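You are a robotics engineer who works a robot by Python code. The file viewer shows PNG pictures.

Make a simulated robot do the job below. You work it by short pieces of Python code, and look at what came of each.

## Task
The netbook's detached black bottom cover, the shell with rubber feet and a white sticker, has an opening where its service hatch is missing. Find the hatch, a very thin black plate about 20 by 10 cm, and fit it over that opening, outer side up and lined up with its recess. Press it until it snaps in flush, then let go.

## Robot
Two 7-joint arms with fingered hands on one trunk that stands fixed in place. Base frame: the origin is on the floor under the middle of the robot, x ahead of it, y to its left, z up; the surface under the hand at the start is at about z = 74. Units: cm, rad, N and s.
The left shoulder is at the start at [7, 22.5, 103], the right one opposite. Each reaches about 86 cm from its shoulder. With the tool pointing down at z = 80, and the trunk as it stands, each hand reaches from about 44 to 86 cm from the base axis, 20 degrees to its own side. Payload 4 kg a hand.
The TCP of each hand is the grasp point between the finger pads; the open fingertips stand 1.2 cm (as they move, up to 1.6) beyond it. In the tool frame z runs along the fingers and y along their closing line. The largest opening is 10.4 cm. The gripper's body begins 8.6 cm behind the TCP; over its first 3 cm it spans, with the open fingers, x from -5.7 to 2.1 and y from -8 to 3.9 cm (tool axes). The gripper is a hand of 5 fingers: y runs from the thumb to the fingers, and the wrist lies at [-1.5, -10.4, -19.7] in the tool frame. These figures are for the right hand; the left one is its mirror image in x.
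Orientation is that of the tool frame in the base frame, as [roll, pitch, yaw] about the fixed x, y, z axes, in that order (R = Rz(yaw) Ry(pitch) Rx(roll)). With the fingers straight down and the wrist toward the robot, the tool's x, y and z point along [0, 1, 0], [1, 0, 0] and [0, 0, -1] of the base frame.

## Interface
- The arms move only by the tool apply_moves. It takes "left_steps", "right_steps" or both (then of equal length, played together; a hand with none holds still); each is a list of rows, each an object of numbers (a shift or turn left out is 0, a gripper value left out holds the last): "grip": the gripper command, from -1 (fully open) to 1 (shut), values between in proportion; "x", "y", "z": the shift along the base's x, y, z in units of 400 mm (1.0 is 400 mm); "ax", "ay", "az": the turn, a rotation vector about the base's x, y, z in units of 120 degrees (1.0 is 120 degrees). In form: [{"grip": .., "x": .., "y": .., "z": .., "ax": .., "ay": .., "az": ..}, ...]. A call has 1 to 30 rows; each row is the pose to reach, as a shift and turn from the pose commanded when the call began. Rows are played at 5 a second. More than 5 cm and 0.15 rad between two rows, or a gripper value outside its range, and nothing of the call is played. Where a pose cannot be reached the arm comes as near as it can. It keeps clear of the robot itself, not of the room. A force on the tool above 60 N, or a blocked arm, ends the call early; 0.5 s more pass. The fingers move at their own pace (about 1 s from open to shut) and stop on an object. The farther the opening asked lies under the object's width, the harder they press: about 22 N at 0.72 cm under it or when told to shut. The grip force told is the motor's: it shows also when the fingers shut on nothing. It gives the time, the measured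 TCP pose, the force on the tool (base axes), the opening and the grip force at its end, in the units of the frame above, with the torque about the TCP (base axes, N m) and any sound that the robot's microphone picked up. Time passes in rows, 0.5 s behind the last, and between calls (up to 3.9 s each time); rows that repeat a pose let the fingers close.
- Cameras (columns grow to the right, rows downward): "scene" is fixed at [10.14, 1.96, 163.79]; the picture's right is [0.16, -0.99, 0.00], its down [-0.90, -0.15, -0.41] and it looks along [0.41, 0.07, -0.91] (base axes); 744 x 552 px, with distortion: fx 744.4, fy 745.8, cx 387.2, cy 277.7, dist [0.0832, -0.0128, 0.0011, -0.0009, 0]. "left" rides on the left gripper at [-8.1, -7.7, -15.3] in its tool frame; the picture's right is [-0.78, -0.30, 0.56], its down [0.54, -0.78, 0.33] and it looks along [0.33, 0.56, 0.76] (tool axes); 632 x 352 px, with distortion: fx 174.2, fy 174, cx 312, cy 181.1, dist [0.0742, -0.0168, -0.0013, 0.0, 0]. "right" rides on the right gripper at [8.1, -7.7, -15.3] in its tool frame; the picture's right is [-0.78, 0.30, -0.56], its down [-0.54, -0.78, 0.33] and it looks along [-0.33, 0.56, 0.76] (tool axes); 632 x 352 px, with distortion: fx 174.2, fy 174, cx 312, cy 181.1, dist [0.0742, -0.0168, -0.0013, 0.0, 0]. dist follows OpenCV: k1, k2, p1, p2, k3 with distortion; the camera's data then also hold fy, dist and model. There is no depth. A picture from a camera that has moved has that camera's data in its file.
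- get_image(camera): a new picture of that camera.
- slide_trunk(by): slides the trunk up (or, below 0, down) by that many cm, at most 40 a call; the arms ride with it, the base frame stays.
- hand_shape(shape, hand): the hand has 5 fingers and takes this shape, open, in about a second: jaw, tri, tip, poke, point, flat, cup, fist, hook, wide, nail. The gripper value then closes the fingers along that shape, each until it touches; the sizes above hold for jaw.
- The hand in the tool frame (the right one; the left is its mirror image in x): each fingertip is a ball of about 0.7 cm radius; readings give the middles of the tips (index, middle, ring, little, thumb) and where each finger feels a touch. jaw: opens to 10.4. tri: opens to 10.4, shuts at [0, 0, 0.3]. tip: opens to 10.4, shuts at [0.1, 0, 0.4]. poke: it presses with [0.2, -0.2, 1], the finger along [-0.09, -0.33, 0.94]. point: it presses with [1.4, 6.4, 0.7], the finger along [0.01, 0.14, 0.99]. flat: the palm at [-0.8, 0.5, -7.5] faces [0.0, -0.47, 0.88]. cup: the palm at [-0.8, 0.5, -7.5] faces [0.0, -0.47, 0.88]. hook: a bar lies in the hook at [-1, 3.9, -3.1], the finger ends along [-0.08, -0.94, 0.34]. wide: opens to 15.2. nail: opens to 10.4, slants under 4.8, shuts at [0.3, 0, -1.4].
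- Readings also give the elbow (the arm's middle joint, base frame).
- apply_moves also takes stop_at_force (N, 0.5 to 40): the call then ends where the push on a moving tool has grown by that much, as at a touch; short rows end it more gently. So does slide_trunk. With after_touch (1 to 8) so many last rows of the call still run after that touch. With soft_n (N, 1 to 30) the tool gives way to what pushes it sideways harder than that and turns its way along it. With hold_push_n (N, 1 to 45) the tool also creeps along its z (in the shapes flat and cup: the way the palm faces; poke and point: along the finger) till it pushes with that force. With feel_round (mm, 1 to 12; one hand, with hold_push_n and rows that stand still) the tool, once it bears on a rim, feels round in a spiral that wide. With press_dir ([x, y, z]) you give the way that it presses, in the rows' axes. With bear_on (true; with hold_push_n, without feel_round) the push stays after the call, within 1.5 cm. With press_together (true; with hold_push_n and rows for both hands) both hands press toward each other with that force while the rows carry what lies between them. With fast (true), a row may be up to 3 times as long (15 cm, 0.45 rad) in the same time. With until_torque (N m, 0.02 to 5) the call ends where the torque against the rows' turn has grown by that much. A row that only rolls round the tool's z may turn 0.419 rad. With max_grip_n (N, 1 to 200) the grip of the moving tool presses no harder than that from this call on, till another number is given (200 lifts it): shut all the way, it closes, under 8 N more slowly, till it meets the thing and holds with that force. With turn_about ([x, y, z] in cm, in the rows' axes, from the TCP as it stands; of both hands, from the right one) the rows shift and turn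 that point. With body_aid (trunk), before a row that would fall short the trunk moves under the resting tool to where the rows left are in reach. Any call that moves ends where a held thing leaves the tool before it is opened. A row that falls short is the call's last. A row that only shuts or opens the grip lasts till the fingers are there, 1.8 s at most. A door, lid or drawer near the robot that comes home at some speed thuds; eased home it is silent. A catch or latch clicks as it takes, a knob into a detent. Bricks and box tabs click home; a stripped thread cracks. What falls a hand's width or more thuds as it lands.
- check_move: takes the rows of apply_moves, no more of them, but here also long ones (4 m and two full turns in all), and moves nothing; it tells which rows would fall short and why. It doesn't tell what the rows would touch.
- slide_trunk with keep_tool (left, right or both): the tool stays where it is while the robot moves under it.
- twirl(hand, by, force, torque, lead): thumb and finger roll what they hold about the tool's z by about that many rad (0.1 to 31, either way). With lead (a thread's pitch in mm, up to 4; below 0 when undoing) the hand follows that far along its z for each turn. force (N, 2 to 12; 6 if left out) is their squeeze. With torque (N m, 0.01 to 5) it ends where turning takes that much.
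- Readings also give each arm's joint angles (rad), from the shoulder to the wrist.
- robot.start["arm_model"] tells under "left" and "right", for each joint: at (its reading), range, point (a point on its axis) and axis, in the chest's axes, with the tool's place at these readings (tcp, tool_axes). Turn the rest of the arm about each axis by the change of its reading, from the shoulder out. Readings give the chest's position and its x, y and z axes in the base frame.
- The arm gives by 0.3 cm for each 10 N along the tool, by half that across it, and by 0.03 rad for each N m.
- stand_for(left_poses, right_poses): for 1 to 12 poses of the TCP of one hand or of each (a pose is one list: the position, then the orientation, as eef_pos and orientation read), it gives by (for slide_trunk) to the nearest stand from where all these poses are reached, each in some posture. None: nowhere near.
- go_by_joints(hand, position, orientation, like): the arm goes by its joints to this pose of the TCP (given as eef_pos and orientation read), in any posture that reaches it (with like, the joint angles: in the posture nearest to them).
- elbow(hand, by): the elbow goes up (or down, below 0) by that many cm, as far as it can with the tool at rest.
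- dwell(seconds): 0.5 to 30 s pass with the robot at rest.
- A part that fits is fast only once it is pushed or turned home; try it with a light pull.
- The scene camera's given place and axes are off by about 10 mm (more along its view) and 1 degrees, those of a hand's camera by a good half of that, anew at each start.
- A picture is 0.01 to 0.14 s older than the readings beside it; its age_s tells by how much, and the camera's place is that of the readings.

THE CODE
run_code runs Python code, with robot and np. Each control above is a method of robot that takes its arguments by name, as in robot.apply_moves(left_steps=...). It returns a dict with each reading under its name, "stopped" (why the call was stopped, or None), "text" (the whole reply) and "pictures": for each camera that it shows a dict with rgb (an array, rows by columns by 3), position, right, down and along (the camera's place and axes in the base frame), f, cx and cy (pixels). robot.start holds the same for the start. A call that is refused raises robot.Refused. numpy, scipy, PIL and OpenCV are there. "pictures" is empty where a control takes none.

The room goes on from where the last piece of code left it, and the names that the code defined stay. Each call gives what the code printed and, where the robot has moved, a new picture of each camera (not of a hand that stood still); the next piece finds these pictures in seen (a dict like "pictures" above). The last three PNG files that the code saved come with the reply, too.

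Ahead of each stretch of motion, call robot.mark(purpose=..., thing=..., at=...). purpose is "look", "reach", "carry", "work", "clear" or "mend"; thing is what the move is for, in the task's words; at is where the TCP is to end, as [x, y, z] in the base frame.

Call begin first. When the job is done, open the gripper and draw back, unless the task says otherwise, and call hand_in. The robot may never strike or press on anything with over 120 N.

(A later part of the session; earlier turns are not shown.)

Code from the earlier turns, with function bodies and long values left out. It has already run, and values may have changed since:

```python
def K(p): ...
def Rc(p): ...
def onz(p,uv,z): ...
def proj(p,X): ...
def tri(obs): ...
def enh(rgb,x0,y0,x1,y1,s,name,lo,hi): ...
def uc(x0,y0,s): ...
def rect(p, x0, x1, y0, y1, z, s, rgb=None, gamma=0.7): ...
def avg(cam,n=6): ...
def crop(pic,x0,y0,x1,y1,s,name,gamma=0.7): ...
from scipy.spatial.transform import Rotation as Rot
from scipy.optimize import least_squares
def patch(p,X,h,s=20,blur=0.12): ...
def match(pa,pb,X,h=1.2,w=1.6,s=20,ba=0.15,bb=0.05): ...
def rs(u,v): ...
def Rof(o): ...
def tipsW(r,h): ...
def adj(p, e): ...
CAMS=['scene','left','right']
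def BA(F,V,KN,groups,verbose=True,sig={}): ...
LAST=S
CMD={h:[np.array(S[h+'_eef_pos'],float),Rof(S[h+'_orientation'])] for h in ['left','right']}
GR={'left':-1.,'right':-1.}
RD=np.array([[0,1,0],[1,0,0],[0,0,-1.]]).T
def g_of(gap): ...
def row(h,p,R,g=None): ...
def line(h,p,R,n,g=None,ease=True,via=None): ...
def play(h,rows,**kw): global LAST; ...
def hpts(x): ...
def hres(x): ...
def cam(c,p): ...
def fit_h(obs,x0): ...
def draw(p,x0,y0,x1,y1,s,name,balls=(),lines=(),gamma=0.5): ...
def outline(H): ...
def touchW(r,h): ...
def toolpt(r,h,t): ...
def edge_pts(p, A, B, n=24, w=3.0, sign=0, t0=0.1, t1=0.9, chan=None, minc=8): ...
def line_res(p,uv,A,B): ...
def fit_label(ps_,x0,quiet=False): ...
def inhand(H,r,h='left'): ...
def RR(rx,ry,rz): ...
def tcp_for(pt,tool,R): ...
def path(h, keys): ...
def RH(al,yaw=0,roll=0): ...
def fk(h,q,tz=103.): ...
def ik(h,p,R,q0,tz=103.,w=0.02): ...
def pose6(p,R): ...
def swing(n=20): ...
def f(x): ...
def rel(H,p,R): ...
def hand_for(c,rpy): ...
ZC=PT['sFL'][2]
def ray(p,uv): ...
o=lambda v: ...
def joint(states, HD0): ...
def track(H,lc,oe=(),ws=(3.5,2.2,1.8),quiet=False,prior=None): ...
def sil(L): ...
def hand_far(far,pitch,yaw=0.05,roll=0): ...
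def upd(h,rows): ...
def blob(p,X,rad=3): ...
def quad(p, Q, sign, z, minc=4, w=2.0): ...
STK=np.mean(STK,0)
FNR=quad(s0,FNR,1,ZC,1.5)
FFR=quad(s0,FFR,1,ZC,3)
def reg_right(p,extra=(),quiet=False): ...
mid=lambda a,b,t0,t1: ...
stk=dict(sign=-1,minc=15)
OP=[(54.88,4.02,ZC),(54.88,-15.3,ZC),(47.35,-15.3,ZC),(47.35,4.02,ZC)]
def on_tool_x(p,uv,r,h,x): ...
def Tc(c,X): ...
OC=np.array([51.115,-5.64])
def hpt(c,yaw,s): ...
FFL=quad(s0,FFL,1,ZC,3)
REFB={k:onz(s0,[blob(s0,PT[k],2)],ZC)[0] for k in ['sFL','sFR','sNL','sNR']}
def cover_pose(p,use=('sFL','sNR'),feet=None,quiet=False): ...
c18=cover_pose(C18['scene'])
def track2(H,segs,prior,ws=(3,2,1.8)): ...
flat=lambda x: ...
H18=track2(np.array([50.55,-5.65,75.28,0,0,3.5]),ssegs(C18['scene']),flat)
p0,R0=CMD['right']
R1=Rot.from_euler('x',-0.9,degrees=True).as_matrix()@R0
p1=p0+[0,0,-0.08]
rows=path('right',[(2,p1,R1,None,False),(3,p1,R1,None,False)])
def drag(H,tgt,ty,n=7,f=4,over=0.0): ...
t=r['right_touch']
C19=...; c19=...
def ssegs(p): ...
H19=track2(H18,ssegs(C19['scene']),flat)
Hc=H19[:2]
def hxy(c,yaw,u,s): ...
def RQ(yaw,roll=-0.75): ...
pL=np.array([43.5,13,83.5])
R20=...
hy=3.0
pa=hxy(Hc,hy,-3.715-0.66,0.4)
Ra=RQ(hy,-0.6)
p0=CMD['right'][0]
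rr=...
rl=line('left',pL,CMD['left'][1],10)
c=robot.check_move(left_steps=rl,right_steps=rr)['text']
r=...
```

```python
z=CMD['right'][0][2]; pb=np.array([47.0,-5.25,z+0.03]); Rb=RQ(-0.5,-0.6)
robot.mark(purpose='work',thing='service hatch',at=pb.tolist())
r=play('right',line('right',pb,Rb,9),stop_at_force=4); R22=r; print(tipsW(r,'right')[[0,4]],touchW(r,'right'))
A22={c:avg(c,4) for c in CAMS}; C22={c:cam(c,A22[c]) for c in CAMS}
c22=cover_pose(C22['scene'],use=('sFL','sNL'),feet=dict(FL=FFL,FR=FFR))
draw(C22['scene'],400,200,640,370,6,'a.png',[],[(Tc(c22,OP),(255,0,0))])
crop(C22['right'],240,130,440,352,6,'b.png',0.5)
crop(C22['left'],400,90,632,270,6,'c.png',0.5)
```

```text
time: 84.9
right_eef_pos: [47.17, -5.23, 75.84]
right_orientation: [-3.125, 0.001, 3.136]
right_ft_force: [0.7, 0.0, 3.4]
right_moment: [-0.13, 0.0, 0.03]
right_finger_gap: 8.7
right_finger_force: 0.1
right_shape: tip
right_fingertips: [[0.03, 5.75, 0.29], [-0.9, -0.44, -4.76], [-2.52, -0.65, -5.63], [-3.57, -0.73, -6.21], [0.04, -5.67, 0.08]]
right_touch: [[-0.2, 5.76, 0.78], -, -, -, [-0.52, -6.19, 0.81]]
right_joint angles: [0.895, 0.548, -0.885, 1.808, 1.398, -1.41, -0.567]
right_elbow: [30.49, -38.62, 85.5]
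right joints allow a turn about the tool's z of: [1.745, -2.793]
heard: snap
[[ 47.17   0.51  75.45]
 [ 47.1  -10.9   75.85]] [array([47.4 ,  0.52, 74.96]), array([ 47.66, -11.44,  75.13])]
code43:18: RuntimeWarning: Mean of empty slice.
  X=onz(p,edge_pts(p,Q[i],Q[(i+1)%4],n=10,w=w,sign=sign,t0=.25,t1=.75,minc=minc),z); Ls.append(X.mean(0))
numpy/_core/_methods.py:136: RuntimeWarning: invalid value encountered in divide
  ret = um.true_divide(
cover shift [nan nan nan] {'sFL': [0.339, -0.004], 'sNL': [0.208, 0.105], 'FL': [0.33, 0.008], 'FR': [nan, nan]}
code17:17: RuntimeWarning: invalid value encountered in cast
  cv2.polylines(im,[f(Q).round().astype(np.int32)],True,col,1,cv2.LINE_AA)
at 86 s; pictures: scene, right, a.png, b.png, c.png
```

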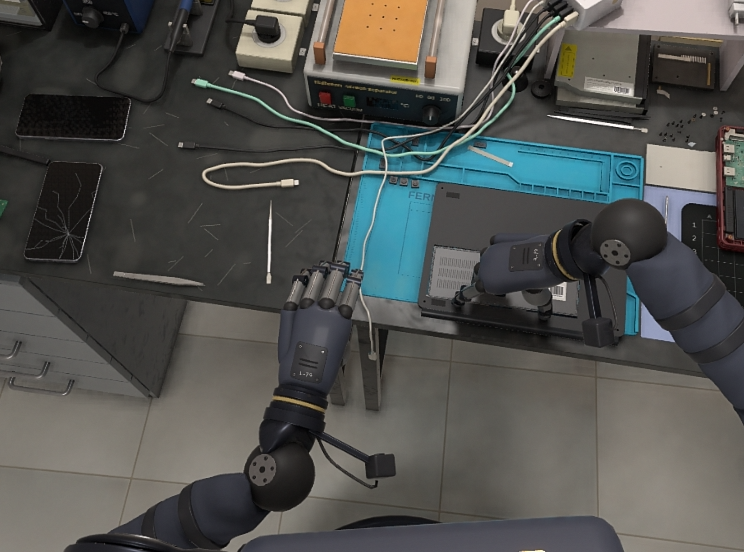

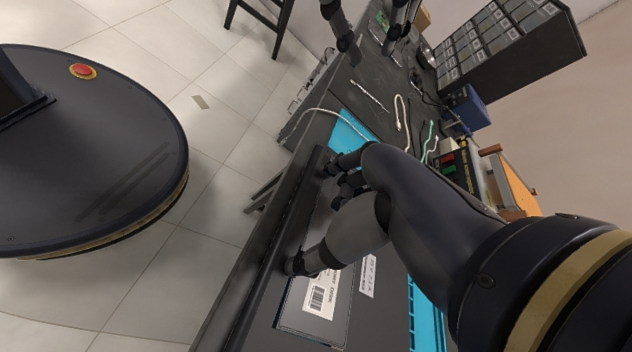

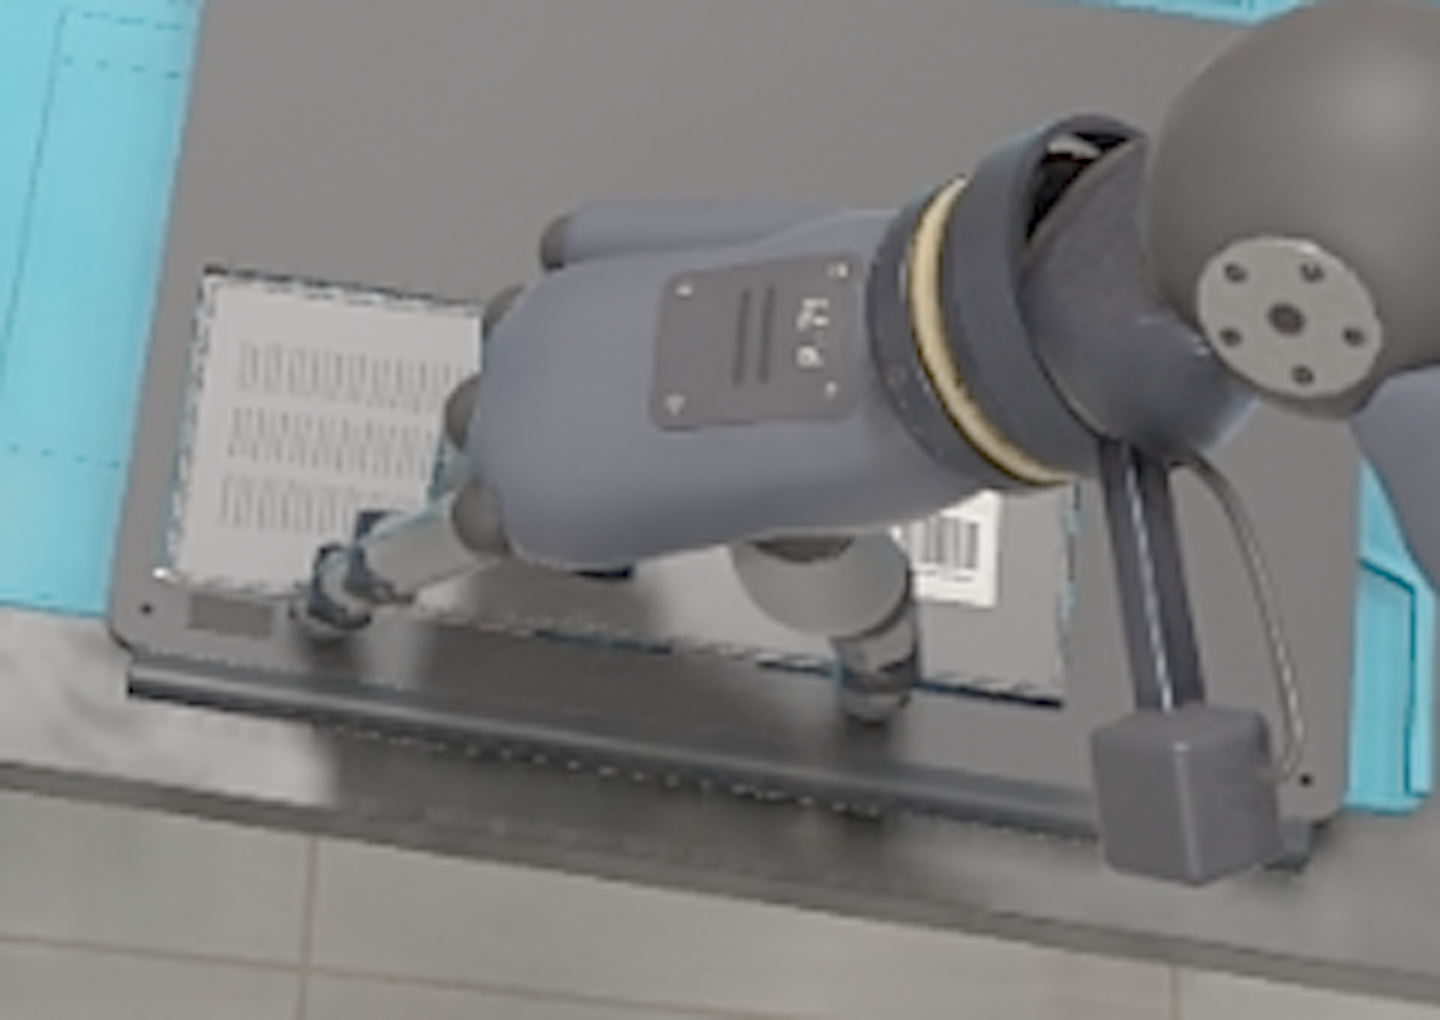

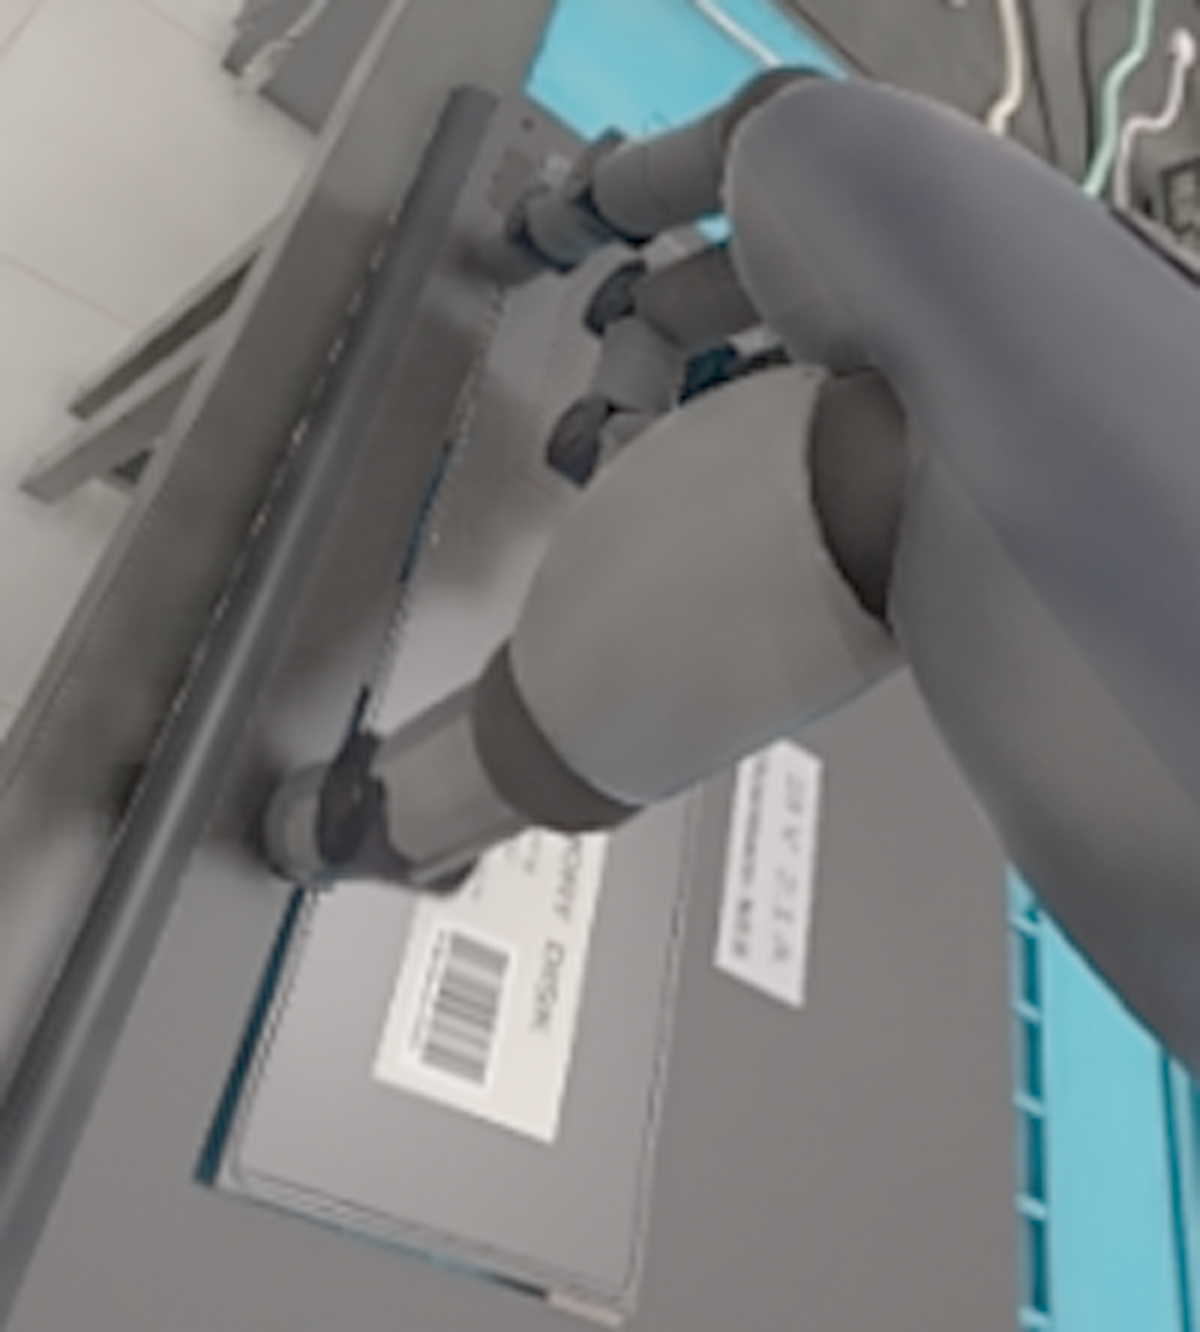

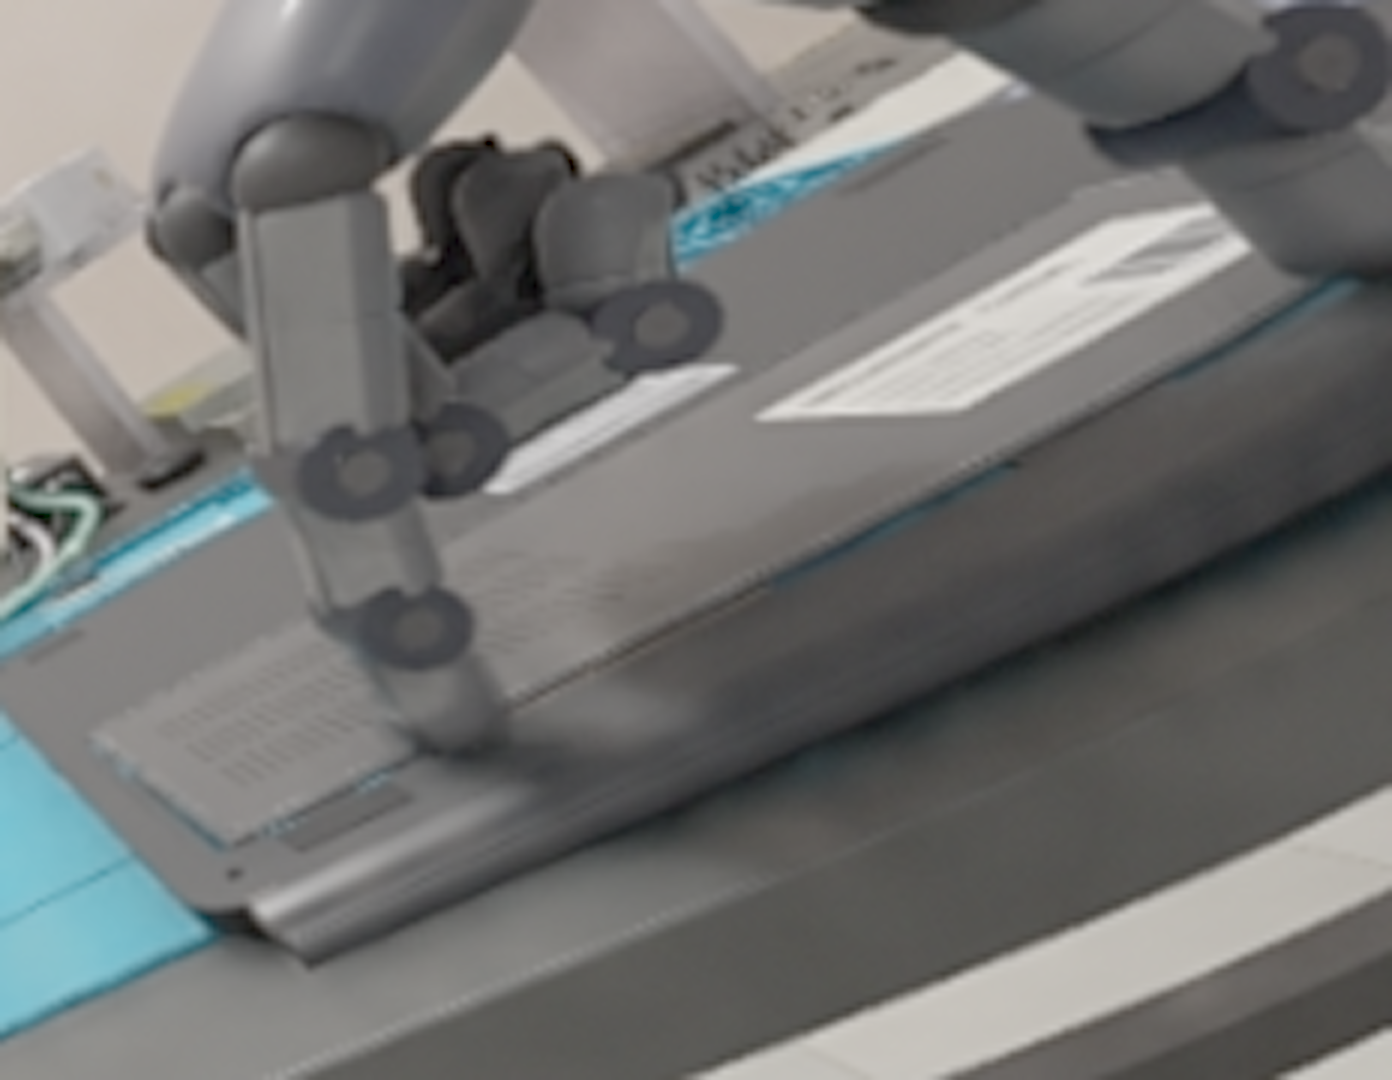

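```python
def cover_pose(p,use=('sFL','sNL','sNR'),feet=('FL',),c0=(0,0,0)):
    FT=dict(FL=FFL,FR=FFR,NR=FNR); c=np.array(c0,float)
    for it in range(2):
        A_=[];b_=[];log={}
        def add(X,d,k):
            A_.extend([[1,0,-np.radians(X[1]-OC[1])],[0,1,np.radians(X[0]-OC[0])]]); b_.extend([d[0],d[1]]); log[k]=d[:2].round(3).tolist()
        for k in use: add(REFB[k],onz(p,[blob(p,Tc(c,REFB[k]),2)],ZC)[0]-REFB[k],k)
        for k in feet: add(FT[k].mean(0),quad(p,Tc(c,FT[k]),1,ZC,1.2).mean(0)-FT[k].mean(0),k)
        c=np.linalg.lstsq(np.array(A_),np.array(b_),rcond=None)[0]
    print('cover shift',c.round(3),log); return c
c22=cover_pose(C22['scene'],c0=(.25,.08,-.3))
def reg_cam(p,segs,pts=()):
    e=np.zeros(6)
    for w in (4,2.5,2):
        q=adj(p,e); ed=[(a,b,edge_pts(q,a,b,n=8,w=w,**kw),.25) for a,b,kw in segs]; pp=[(X,blob(q,X,3)) for X in pts]
        def f(e):
            q=adj(p,e); return np.concatenate([line_res(q,uv,a,b)/s for a,b,uv,s in ed]+[(proj(q,X)[0]-uv)/.3 for X,uv in pp]+[e[:3]/.15,e[3:]/.3])
        e=least_squares(f,e,loss='soft_l1').x
    q=adj(p,e); print('reg',e,[round(float(np.mean(line_res(q,uv,a,b))),2) if len(uv) else None for a,b,uv,s in ed]); return q
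def stksegs(c): 
    Q=Tc(c,STK); return [(Q[i],Q[(i+1)%4],stk) for i in range(4)]
sg=stksegs(c22)
Rr=reg_cam(C22['right'],[sg[0],sg[1],(*mid(sg[2][0],sg[2][1],0,.8),stk)],[Tc(c22,REFB['sNL'])])
Ll=reg_cam(C22['left'],[sg[2],sg[0]],[Tc(c22,REFB['sNL'])])
x0=np.r_[OC+c22[:2],75.2,0,0,c22[2]]
segs=[(Rr,'lFL','lFR',.35,.92,-1),(Rr,'lFR','lNR',.1,.9,-1),(Rr,'lNR','lNL',.08,.45,-1),(Ll,'lFL','lFR',.08,.92,-1),(Ll,'lNR','lNL',.3,.92,-1),(Ll,'lNL','lFL',.1,.9,-1),(C22['scene'],'lNR','lNL',.08,.28,-1),(C22['scene'],'lFR','lNR',.4,.92,-1)]
H22=track2(x0,segs,lambda x:np.array([x[3]/.3,x[4]/.3]),ws=(4,2.5,1.8)); print('opening centre',x0)
draw(Rr,260,230,400,352,10,'a.png',[],[(Tc(c22,OP),(255,0,0)),(outline(H22),(0,255,0)),(Tc(c22,STK),(255,0,0))])
draw(Ll,400,110,632,260,7,'b.png',[],[(Tc(c22,OP),(255,0,0)),(outline(H22),(0,255,0)),(Tc(c22,STK),(255,0,0))])
```

```text
cover shift [ 0.22  0.09 -0.45] {'sFL': [0.339, -0.004], 'sNL': [0.207, 0.105], 'sNR': [0.089, 0.135], 'FL': [0.33, 0.007]}
reg [ 0.06 -0.01 -0.07  0.18 -0.04  0.62] [-0.1, 0.01, -0.09]
reg [-0.09  0.05  0.06 -0.08 -0.06  0.41] [-0.06, -0.03]
pose [51.28 -5.58 75.12 -0.35 -1.28  1.32] [('lFL', 14, 0.2), ('lFR', 14, 0.21), ('lNR', 13, -0.11), ('lFL', 14, -0.17), ('lNR', 14, -0.03), ('lNL', 14, -0.04), ('lNR', 14, 0.27), ('lFR', 14, -0.24)]
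opening centre [51.33 -5.55 75.2   0.    0.   -0.45]
at 86 s; pictures: a.png, b.png
```

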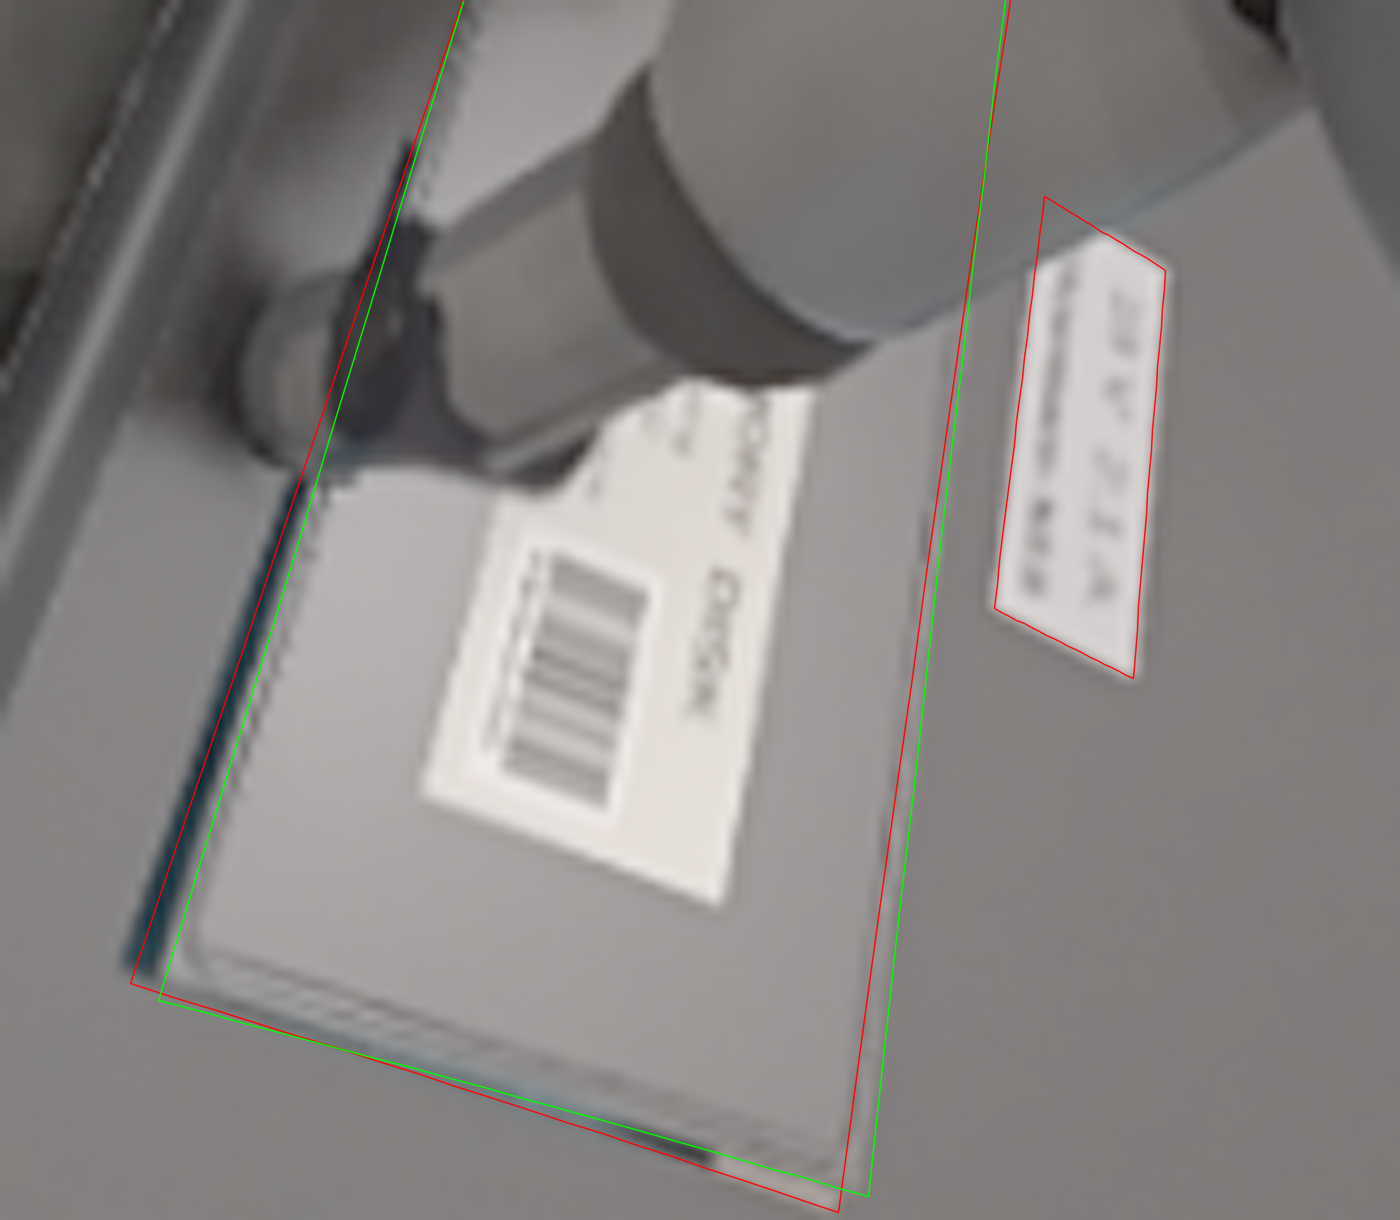

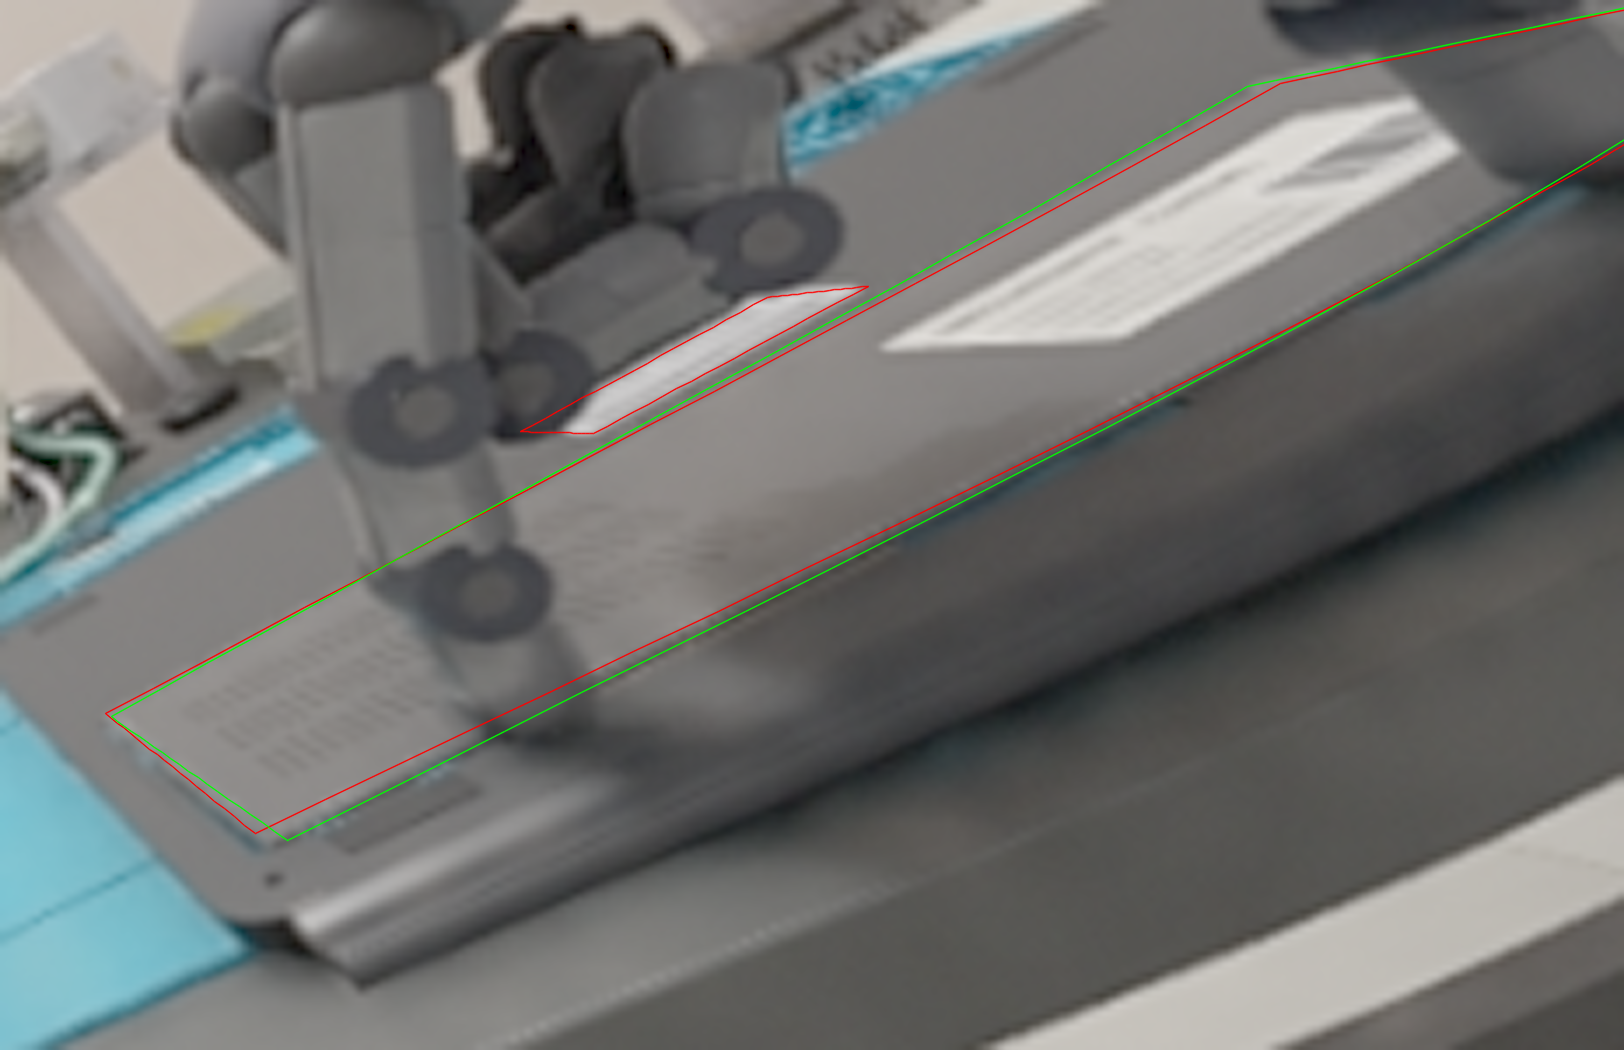

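```python
print(CMD, GR)
ps=avg('scene',6)
crop(ps,400,200,640,370,5,'s_now.png',0.6)
pr=avg('right',6)
crop(pr,150,60,480,300,4,'r_now.png',0.6)
pl=avg('left',6)
crop(pl,0,0,632,352,2,'l_now.png',0.6)
```

```text
{'left': [array([43.5, 13. , 83.5]), array([[ 0.08,  0.5 ,  0.86],
       [ 1.  , -0.06, -0.06],
       [ 0.02,  0.86, -0.5 ]])], 'right': [array([47.  , -5.25, 75.87]), array([[-1.  ,  0.01,  0.  ],
       [ 0.01,  1.  , -0.01],
       [-0.  , -0.01, -1.  ]])]} {'left': 0.5769230769230769, 'right': -1.0}
at 91 s; pictures: s_now.png, r_now.png, l_now.png
```

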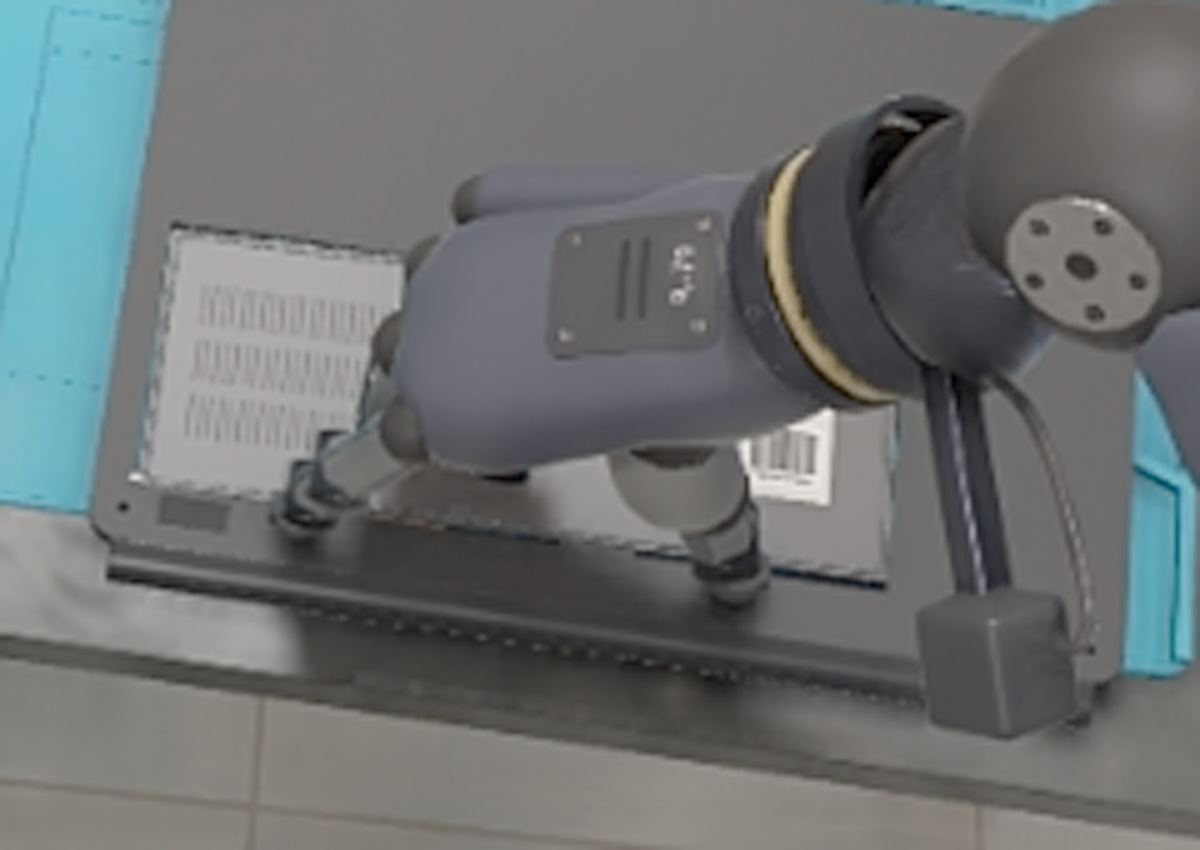

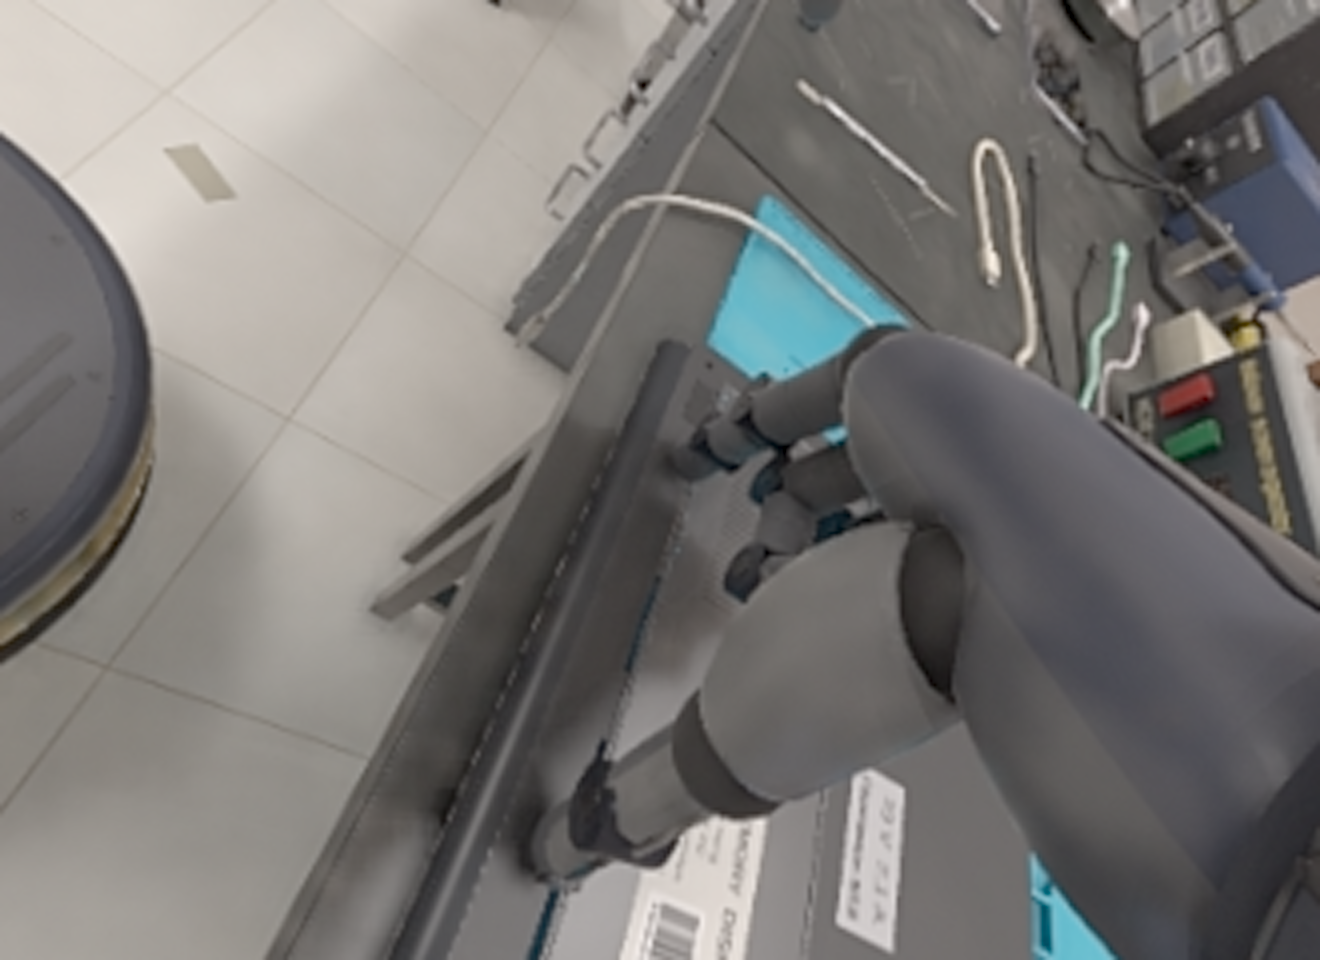

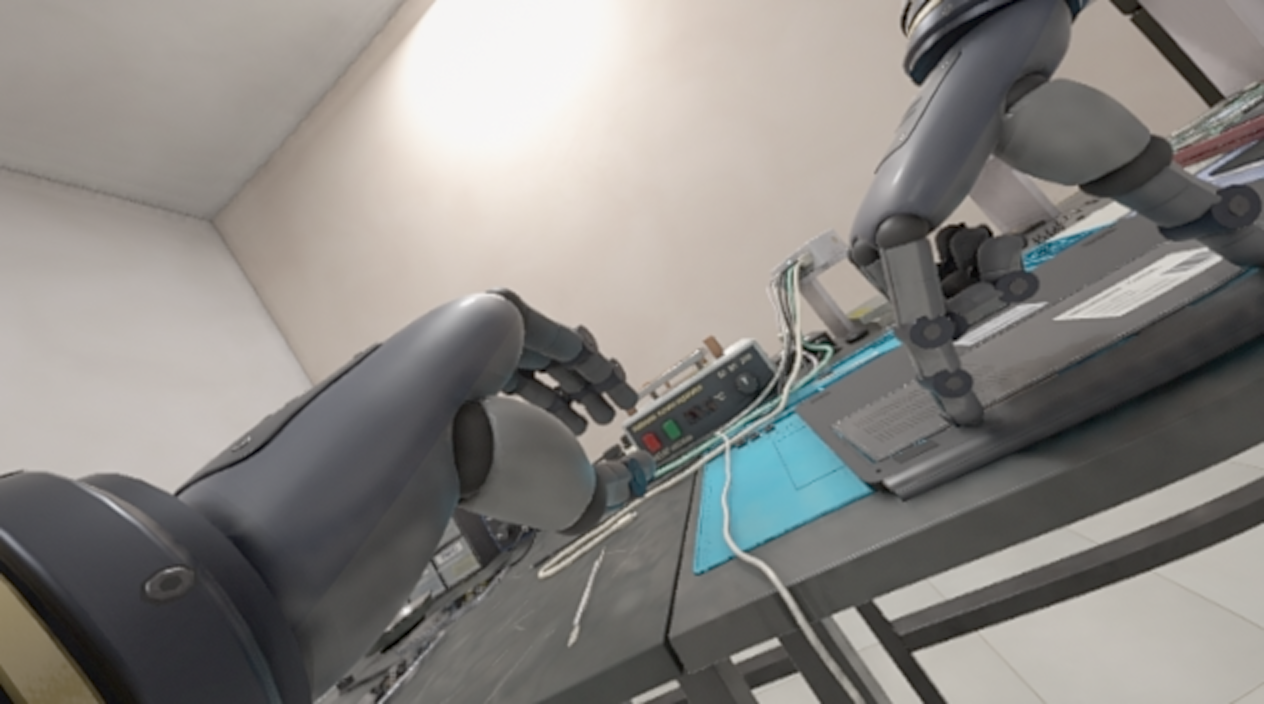

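```python
print(np.round(tipsW(LAST,'right'),2), LAST['right_eef_pos'])
R=CMD['right'][1]
tw=tipsW(LAST,'right'); off=(tw[0]+tw[4])/2-np.array(LAST['right_eef_pos']); print('off',off)
tgt=np.array([51.3-off[0],-5.6-off[1],76.35]); print(tgt)
robot.mark(purpose='work',thing='service hatch',at=[float(tgt[0]),float(tgt[1]),75.9])
p0=CMD['right'][0].copy()
rows=line('right',tgt,R,8,via=[p0+[-0.1,0,1.5],tgt+[-0.6,0,1.2]])
for e in rows: print(np.round(p0+40*np.array([e['x'],e['y'],e['z']]),2))
r=play('right',rows)
print(r['stopped'])
```

```text
[[ 47.17   0.51  75.45]
 [ 48.06  -5.6   80.61]
 [ 49.68  -5.8   81.48]
 [ 50.73  -5.88  82.06]
 [ 47.1  -10.9   75.85]] [47.17, -5.23, 75.84]
off [-0.03  0.04 -0.19]
[51.33 -5.64 76.35]
[47.01 -5.25 76.04]
[47.19 -5.27 76.44]
[47.82 -5.34 76.88]
[48.9  -5.44 77.12]
[50.07 -5.55 77.07]
[50.89 -5.61 76.79]
[51.25 -5.64 76.48]
[51.33 -5.64 76.35]
time: 92.9
right_eef_pos: [51.4, -5.61, 76.25]
right_orientation: [-3.127, -0.001, 3.138]
right_ft_force: [0.5, -0.3, 0.2]
right_moment: [-0.01, 0.0, 0.03]
right_finger_gap: 9.19
right_finger_force: 0.0
right_shape: tip
right_fingertips: [[0.03, 5.75, 0.29], [-0.9, -0.44, -4.76], [-2.52, -0.65, -5.63], [-3.57, -0.73, -6.21], [0.18, -6.03, 0.22]]
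right_joint angles: [0.956, 0.492, -0.878, 1.63, 1.426, -1.431, -0.674]
right_elbow: [32.29, -36.37, 86.34]
right joints allow a turn about the tool's z of: [1.92, -2.443]
None
at 93 s; pictures: scene, right
```

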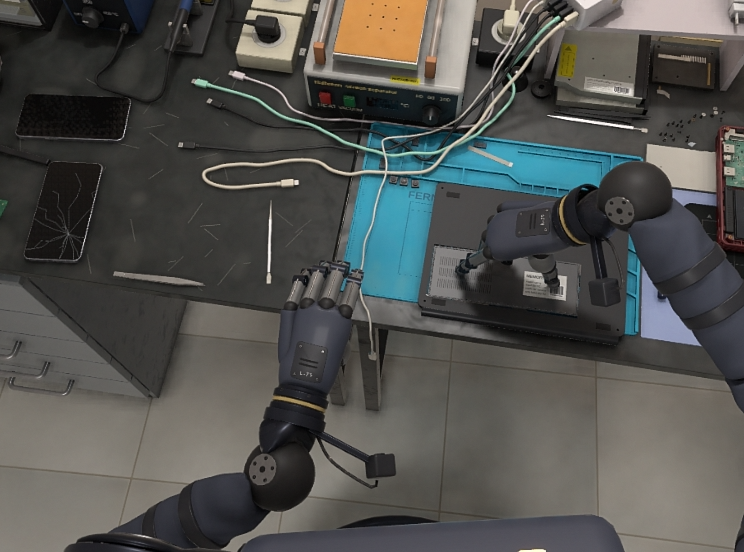

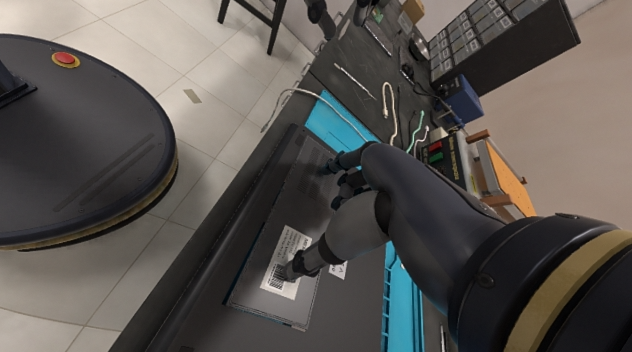

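```python
ps=avg('scene',8)
crop(ps,410,215,630,350,6,'s_now.png',0.6)
pr=avg('right',8)
crop(pr,200,110,400,350,5,'r_now.png',0.5)
pl=avg('left',8)
crop(pl,390,100,632,260,5,'l_now.png',0.6)
```

```text
at 98 s; pictures: s_now.png, r_now.png, l_now.png
```

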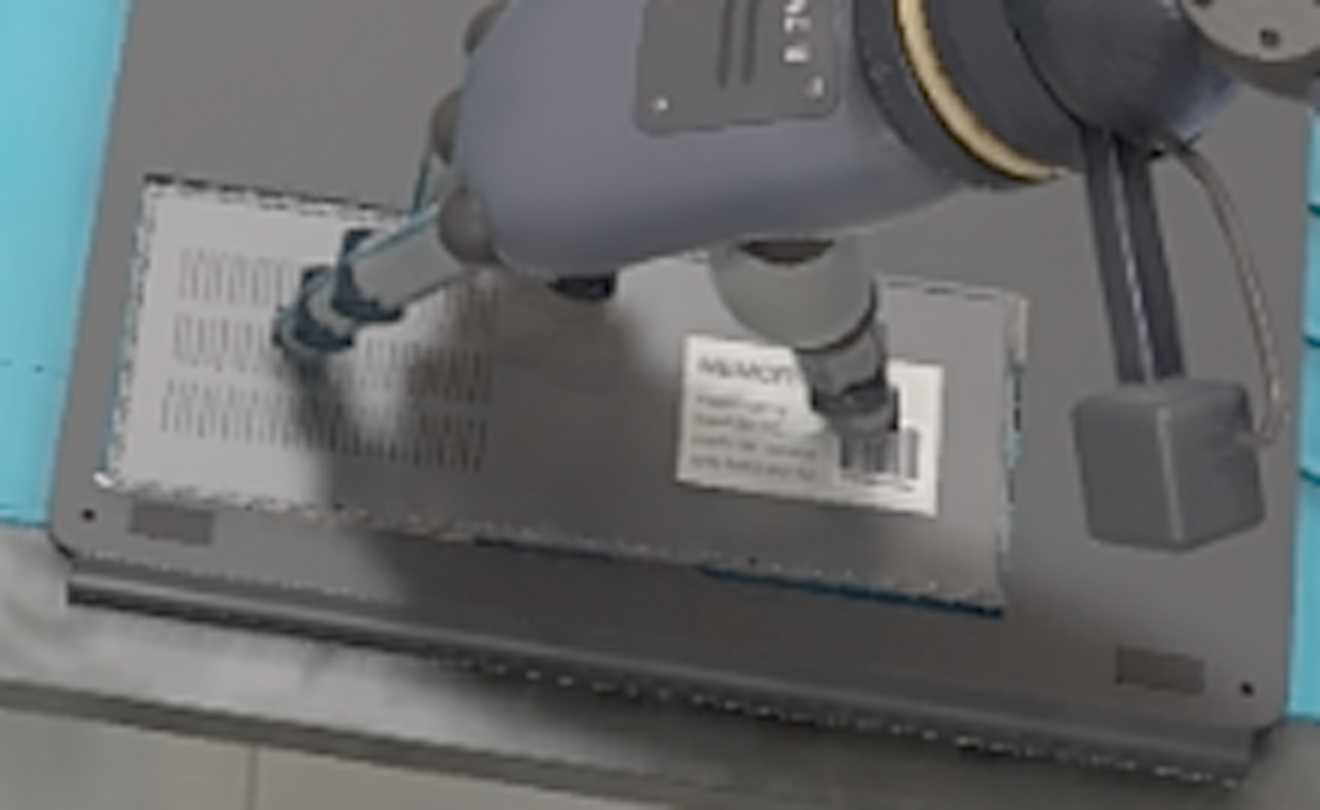

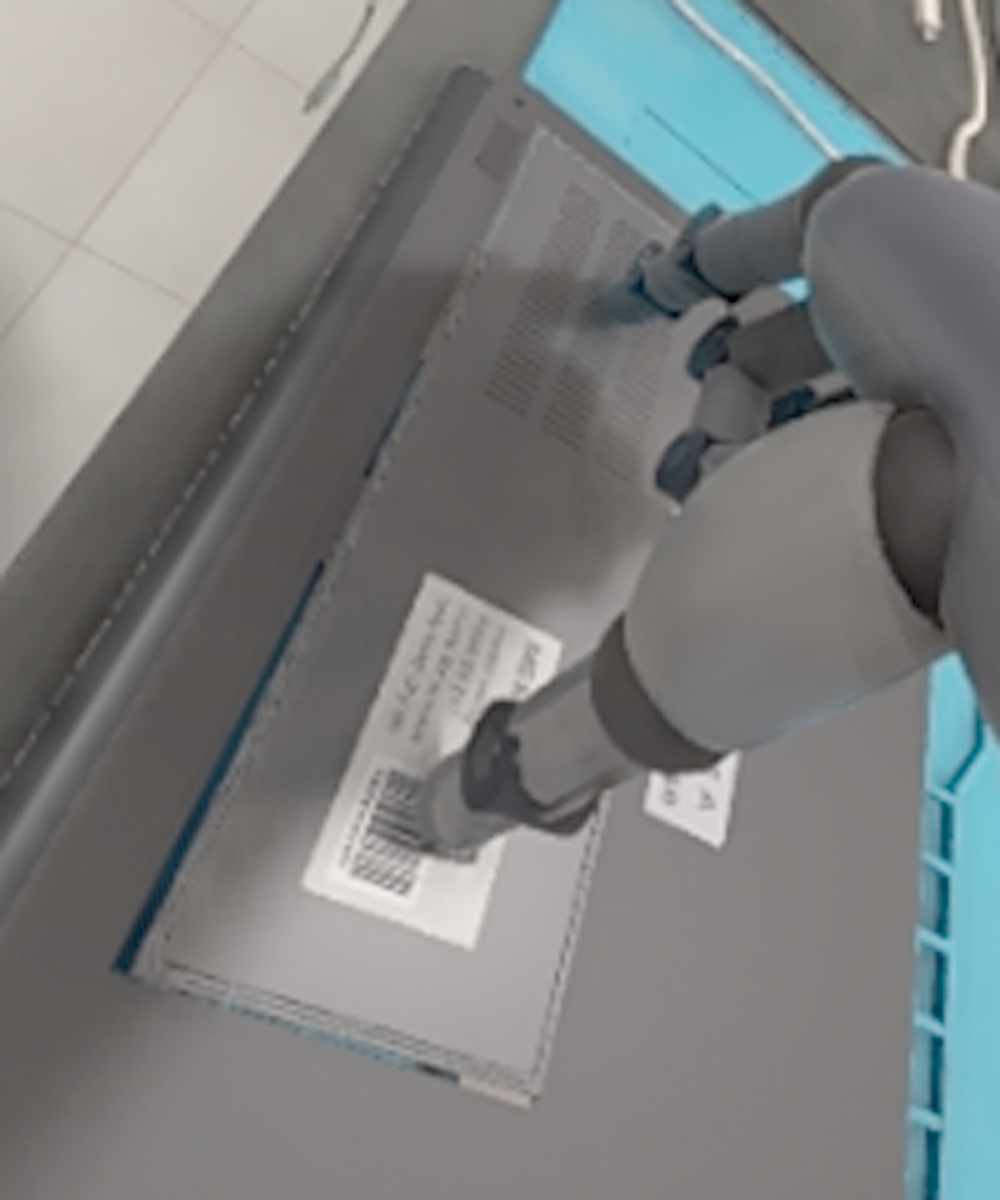

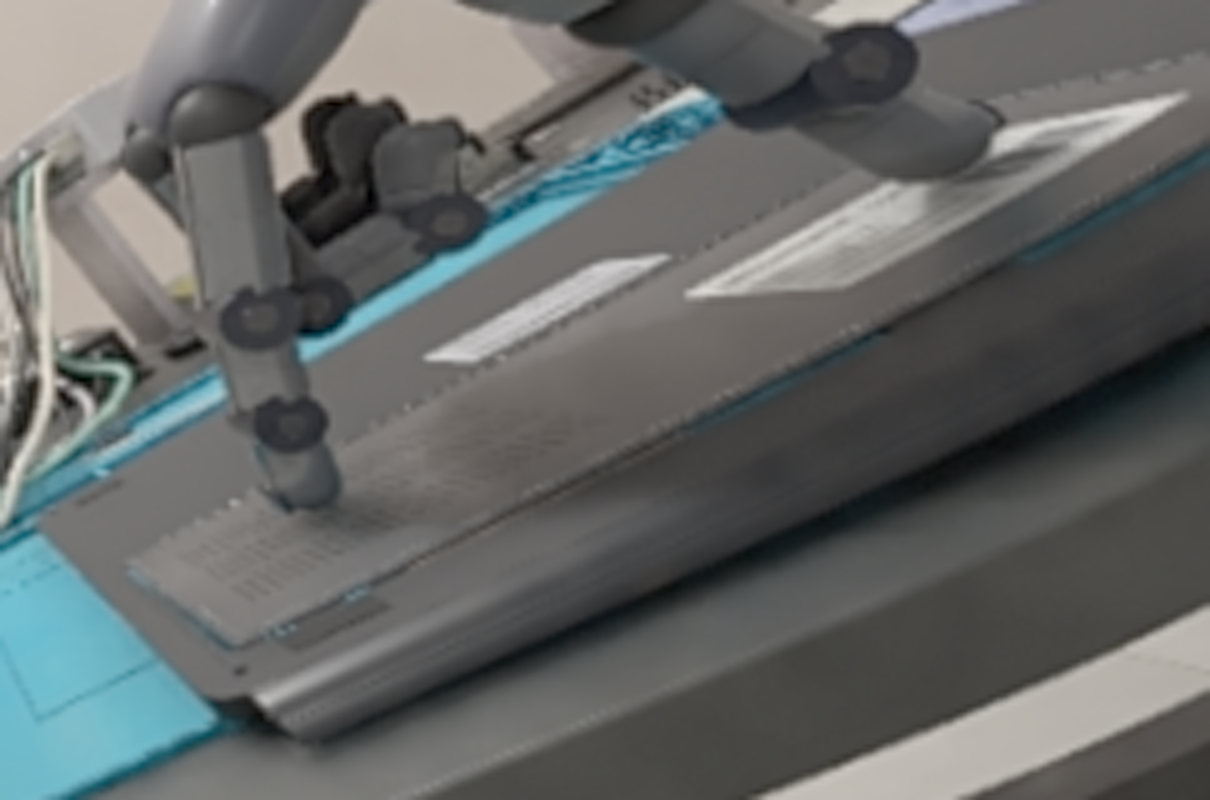

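```python
robot.mark(purpose='work',thing='service hatch',at=[51.33,-5.64,75.7])
R=CMD['right'][1]; p0=CMD['right'][0].copy()
rows=line('right',[p0[0],p0[1],75.55],R,6,ease=False)
r=play('right',rows,stop_at_force=2.5)
print(r['stopped']); print(np.round(tipsW(r,'right'),2))
R23=r
if r['stopped'] and 'force' in str(r['stopped']).lower() or True:
    print(repr(r['stopped']))
```

```text
time: 99.7
right_eef_pos: [51.38, -5.6, 76.06]
right_orientation: [-3.127, -0.001, 3.136]
right_ft_force: [-1.2, 1.3, 1.7]
right_moment: [-0.05, 0.0, -0.02]
right_finger_gap: 9.68
right_finger_force: 0.1
right_shape: tip
right_fingertips: [[0.02, 5.91, 0.23], [-0.9, -0.44, -4.76], [-2.52, -0.65, -5.63], [-3.57, -0.73, -6.21], [0.06, -6.06, 0.14]]
right_touch: [[0.0, 5.92, 0.8], -, -, -, [-0.02, -5.96, 0.91]]
right_joint angles: [0.951, 0.496, -0.878, 1.634, 1.424, -1.426, -0.675]
right_elbow: [31.97, -36.89, 86.38]
right joints allow a turn about the tool's z of: [1.92, -2.443]
stopped in row 5 (right hand): the force on the tool changed by as much as was asked; the commanded pose now lies on the row's line, as far along as the tool got
stopped in row 5 (right hand): the force on the tool changed by as much as was asked; the commanded pose now lies on the row's line, as far along as the tool got
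[[ 51.39   0.31  75.74]
 [ 52.28  -5.98  80.83]
 [ 53.9   -6.18  81.7 ]
 [ 54.95  -6.26  82.28]
 [ 51.29 -11.66  76.01]]
"stopped in row 5 (right hand): the force on the tool changed by as much as was asked; the commanded pose now lies on the row's line, as far along as the tool got"
at 100 s; pictures: scene, right
```

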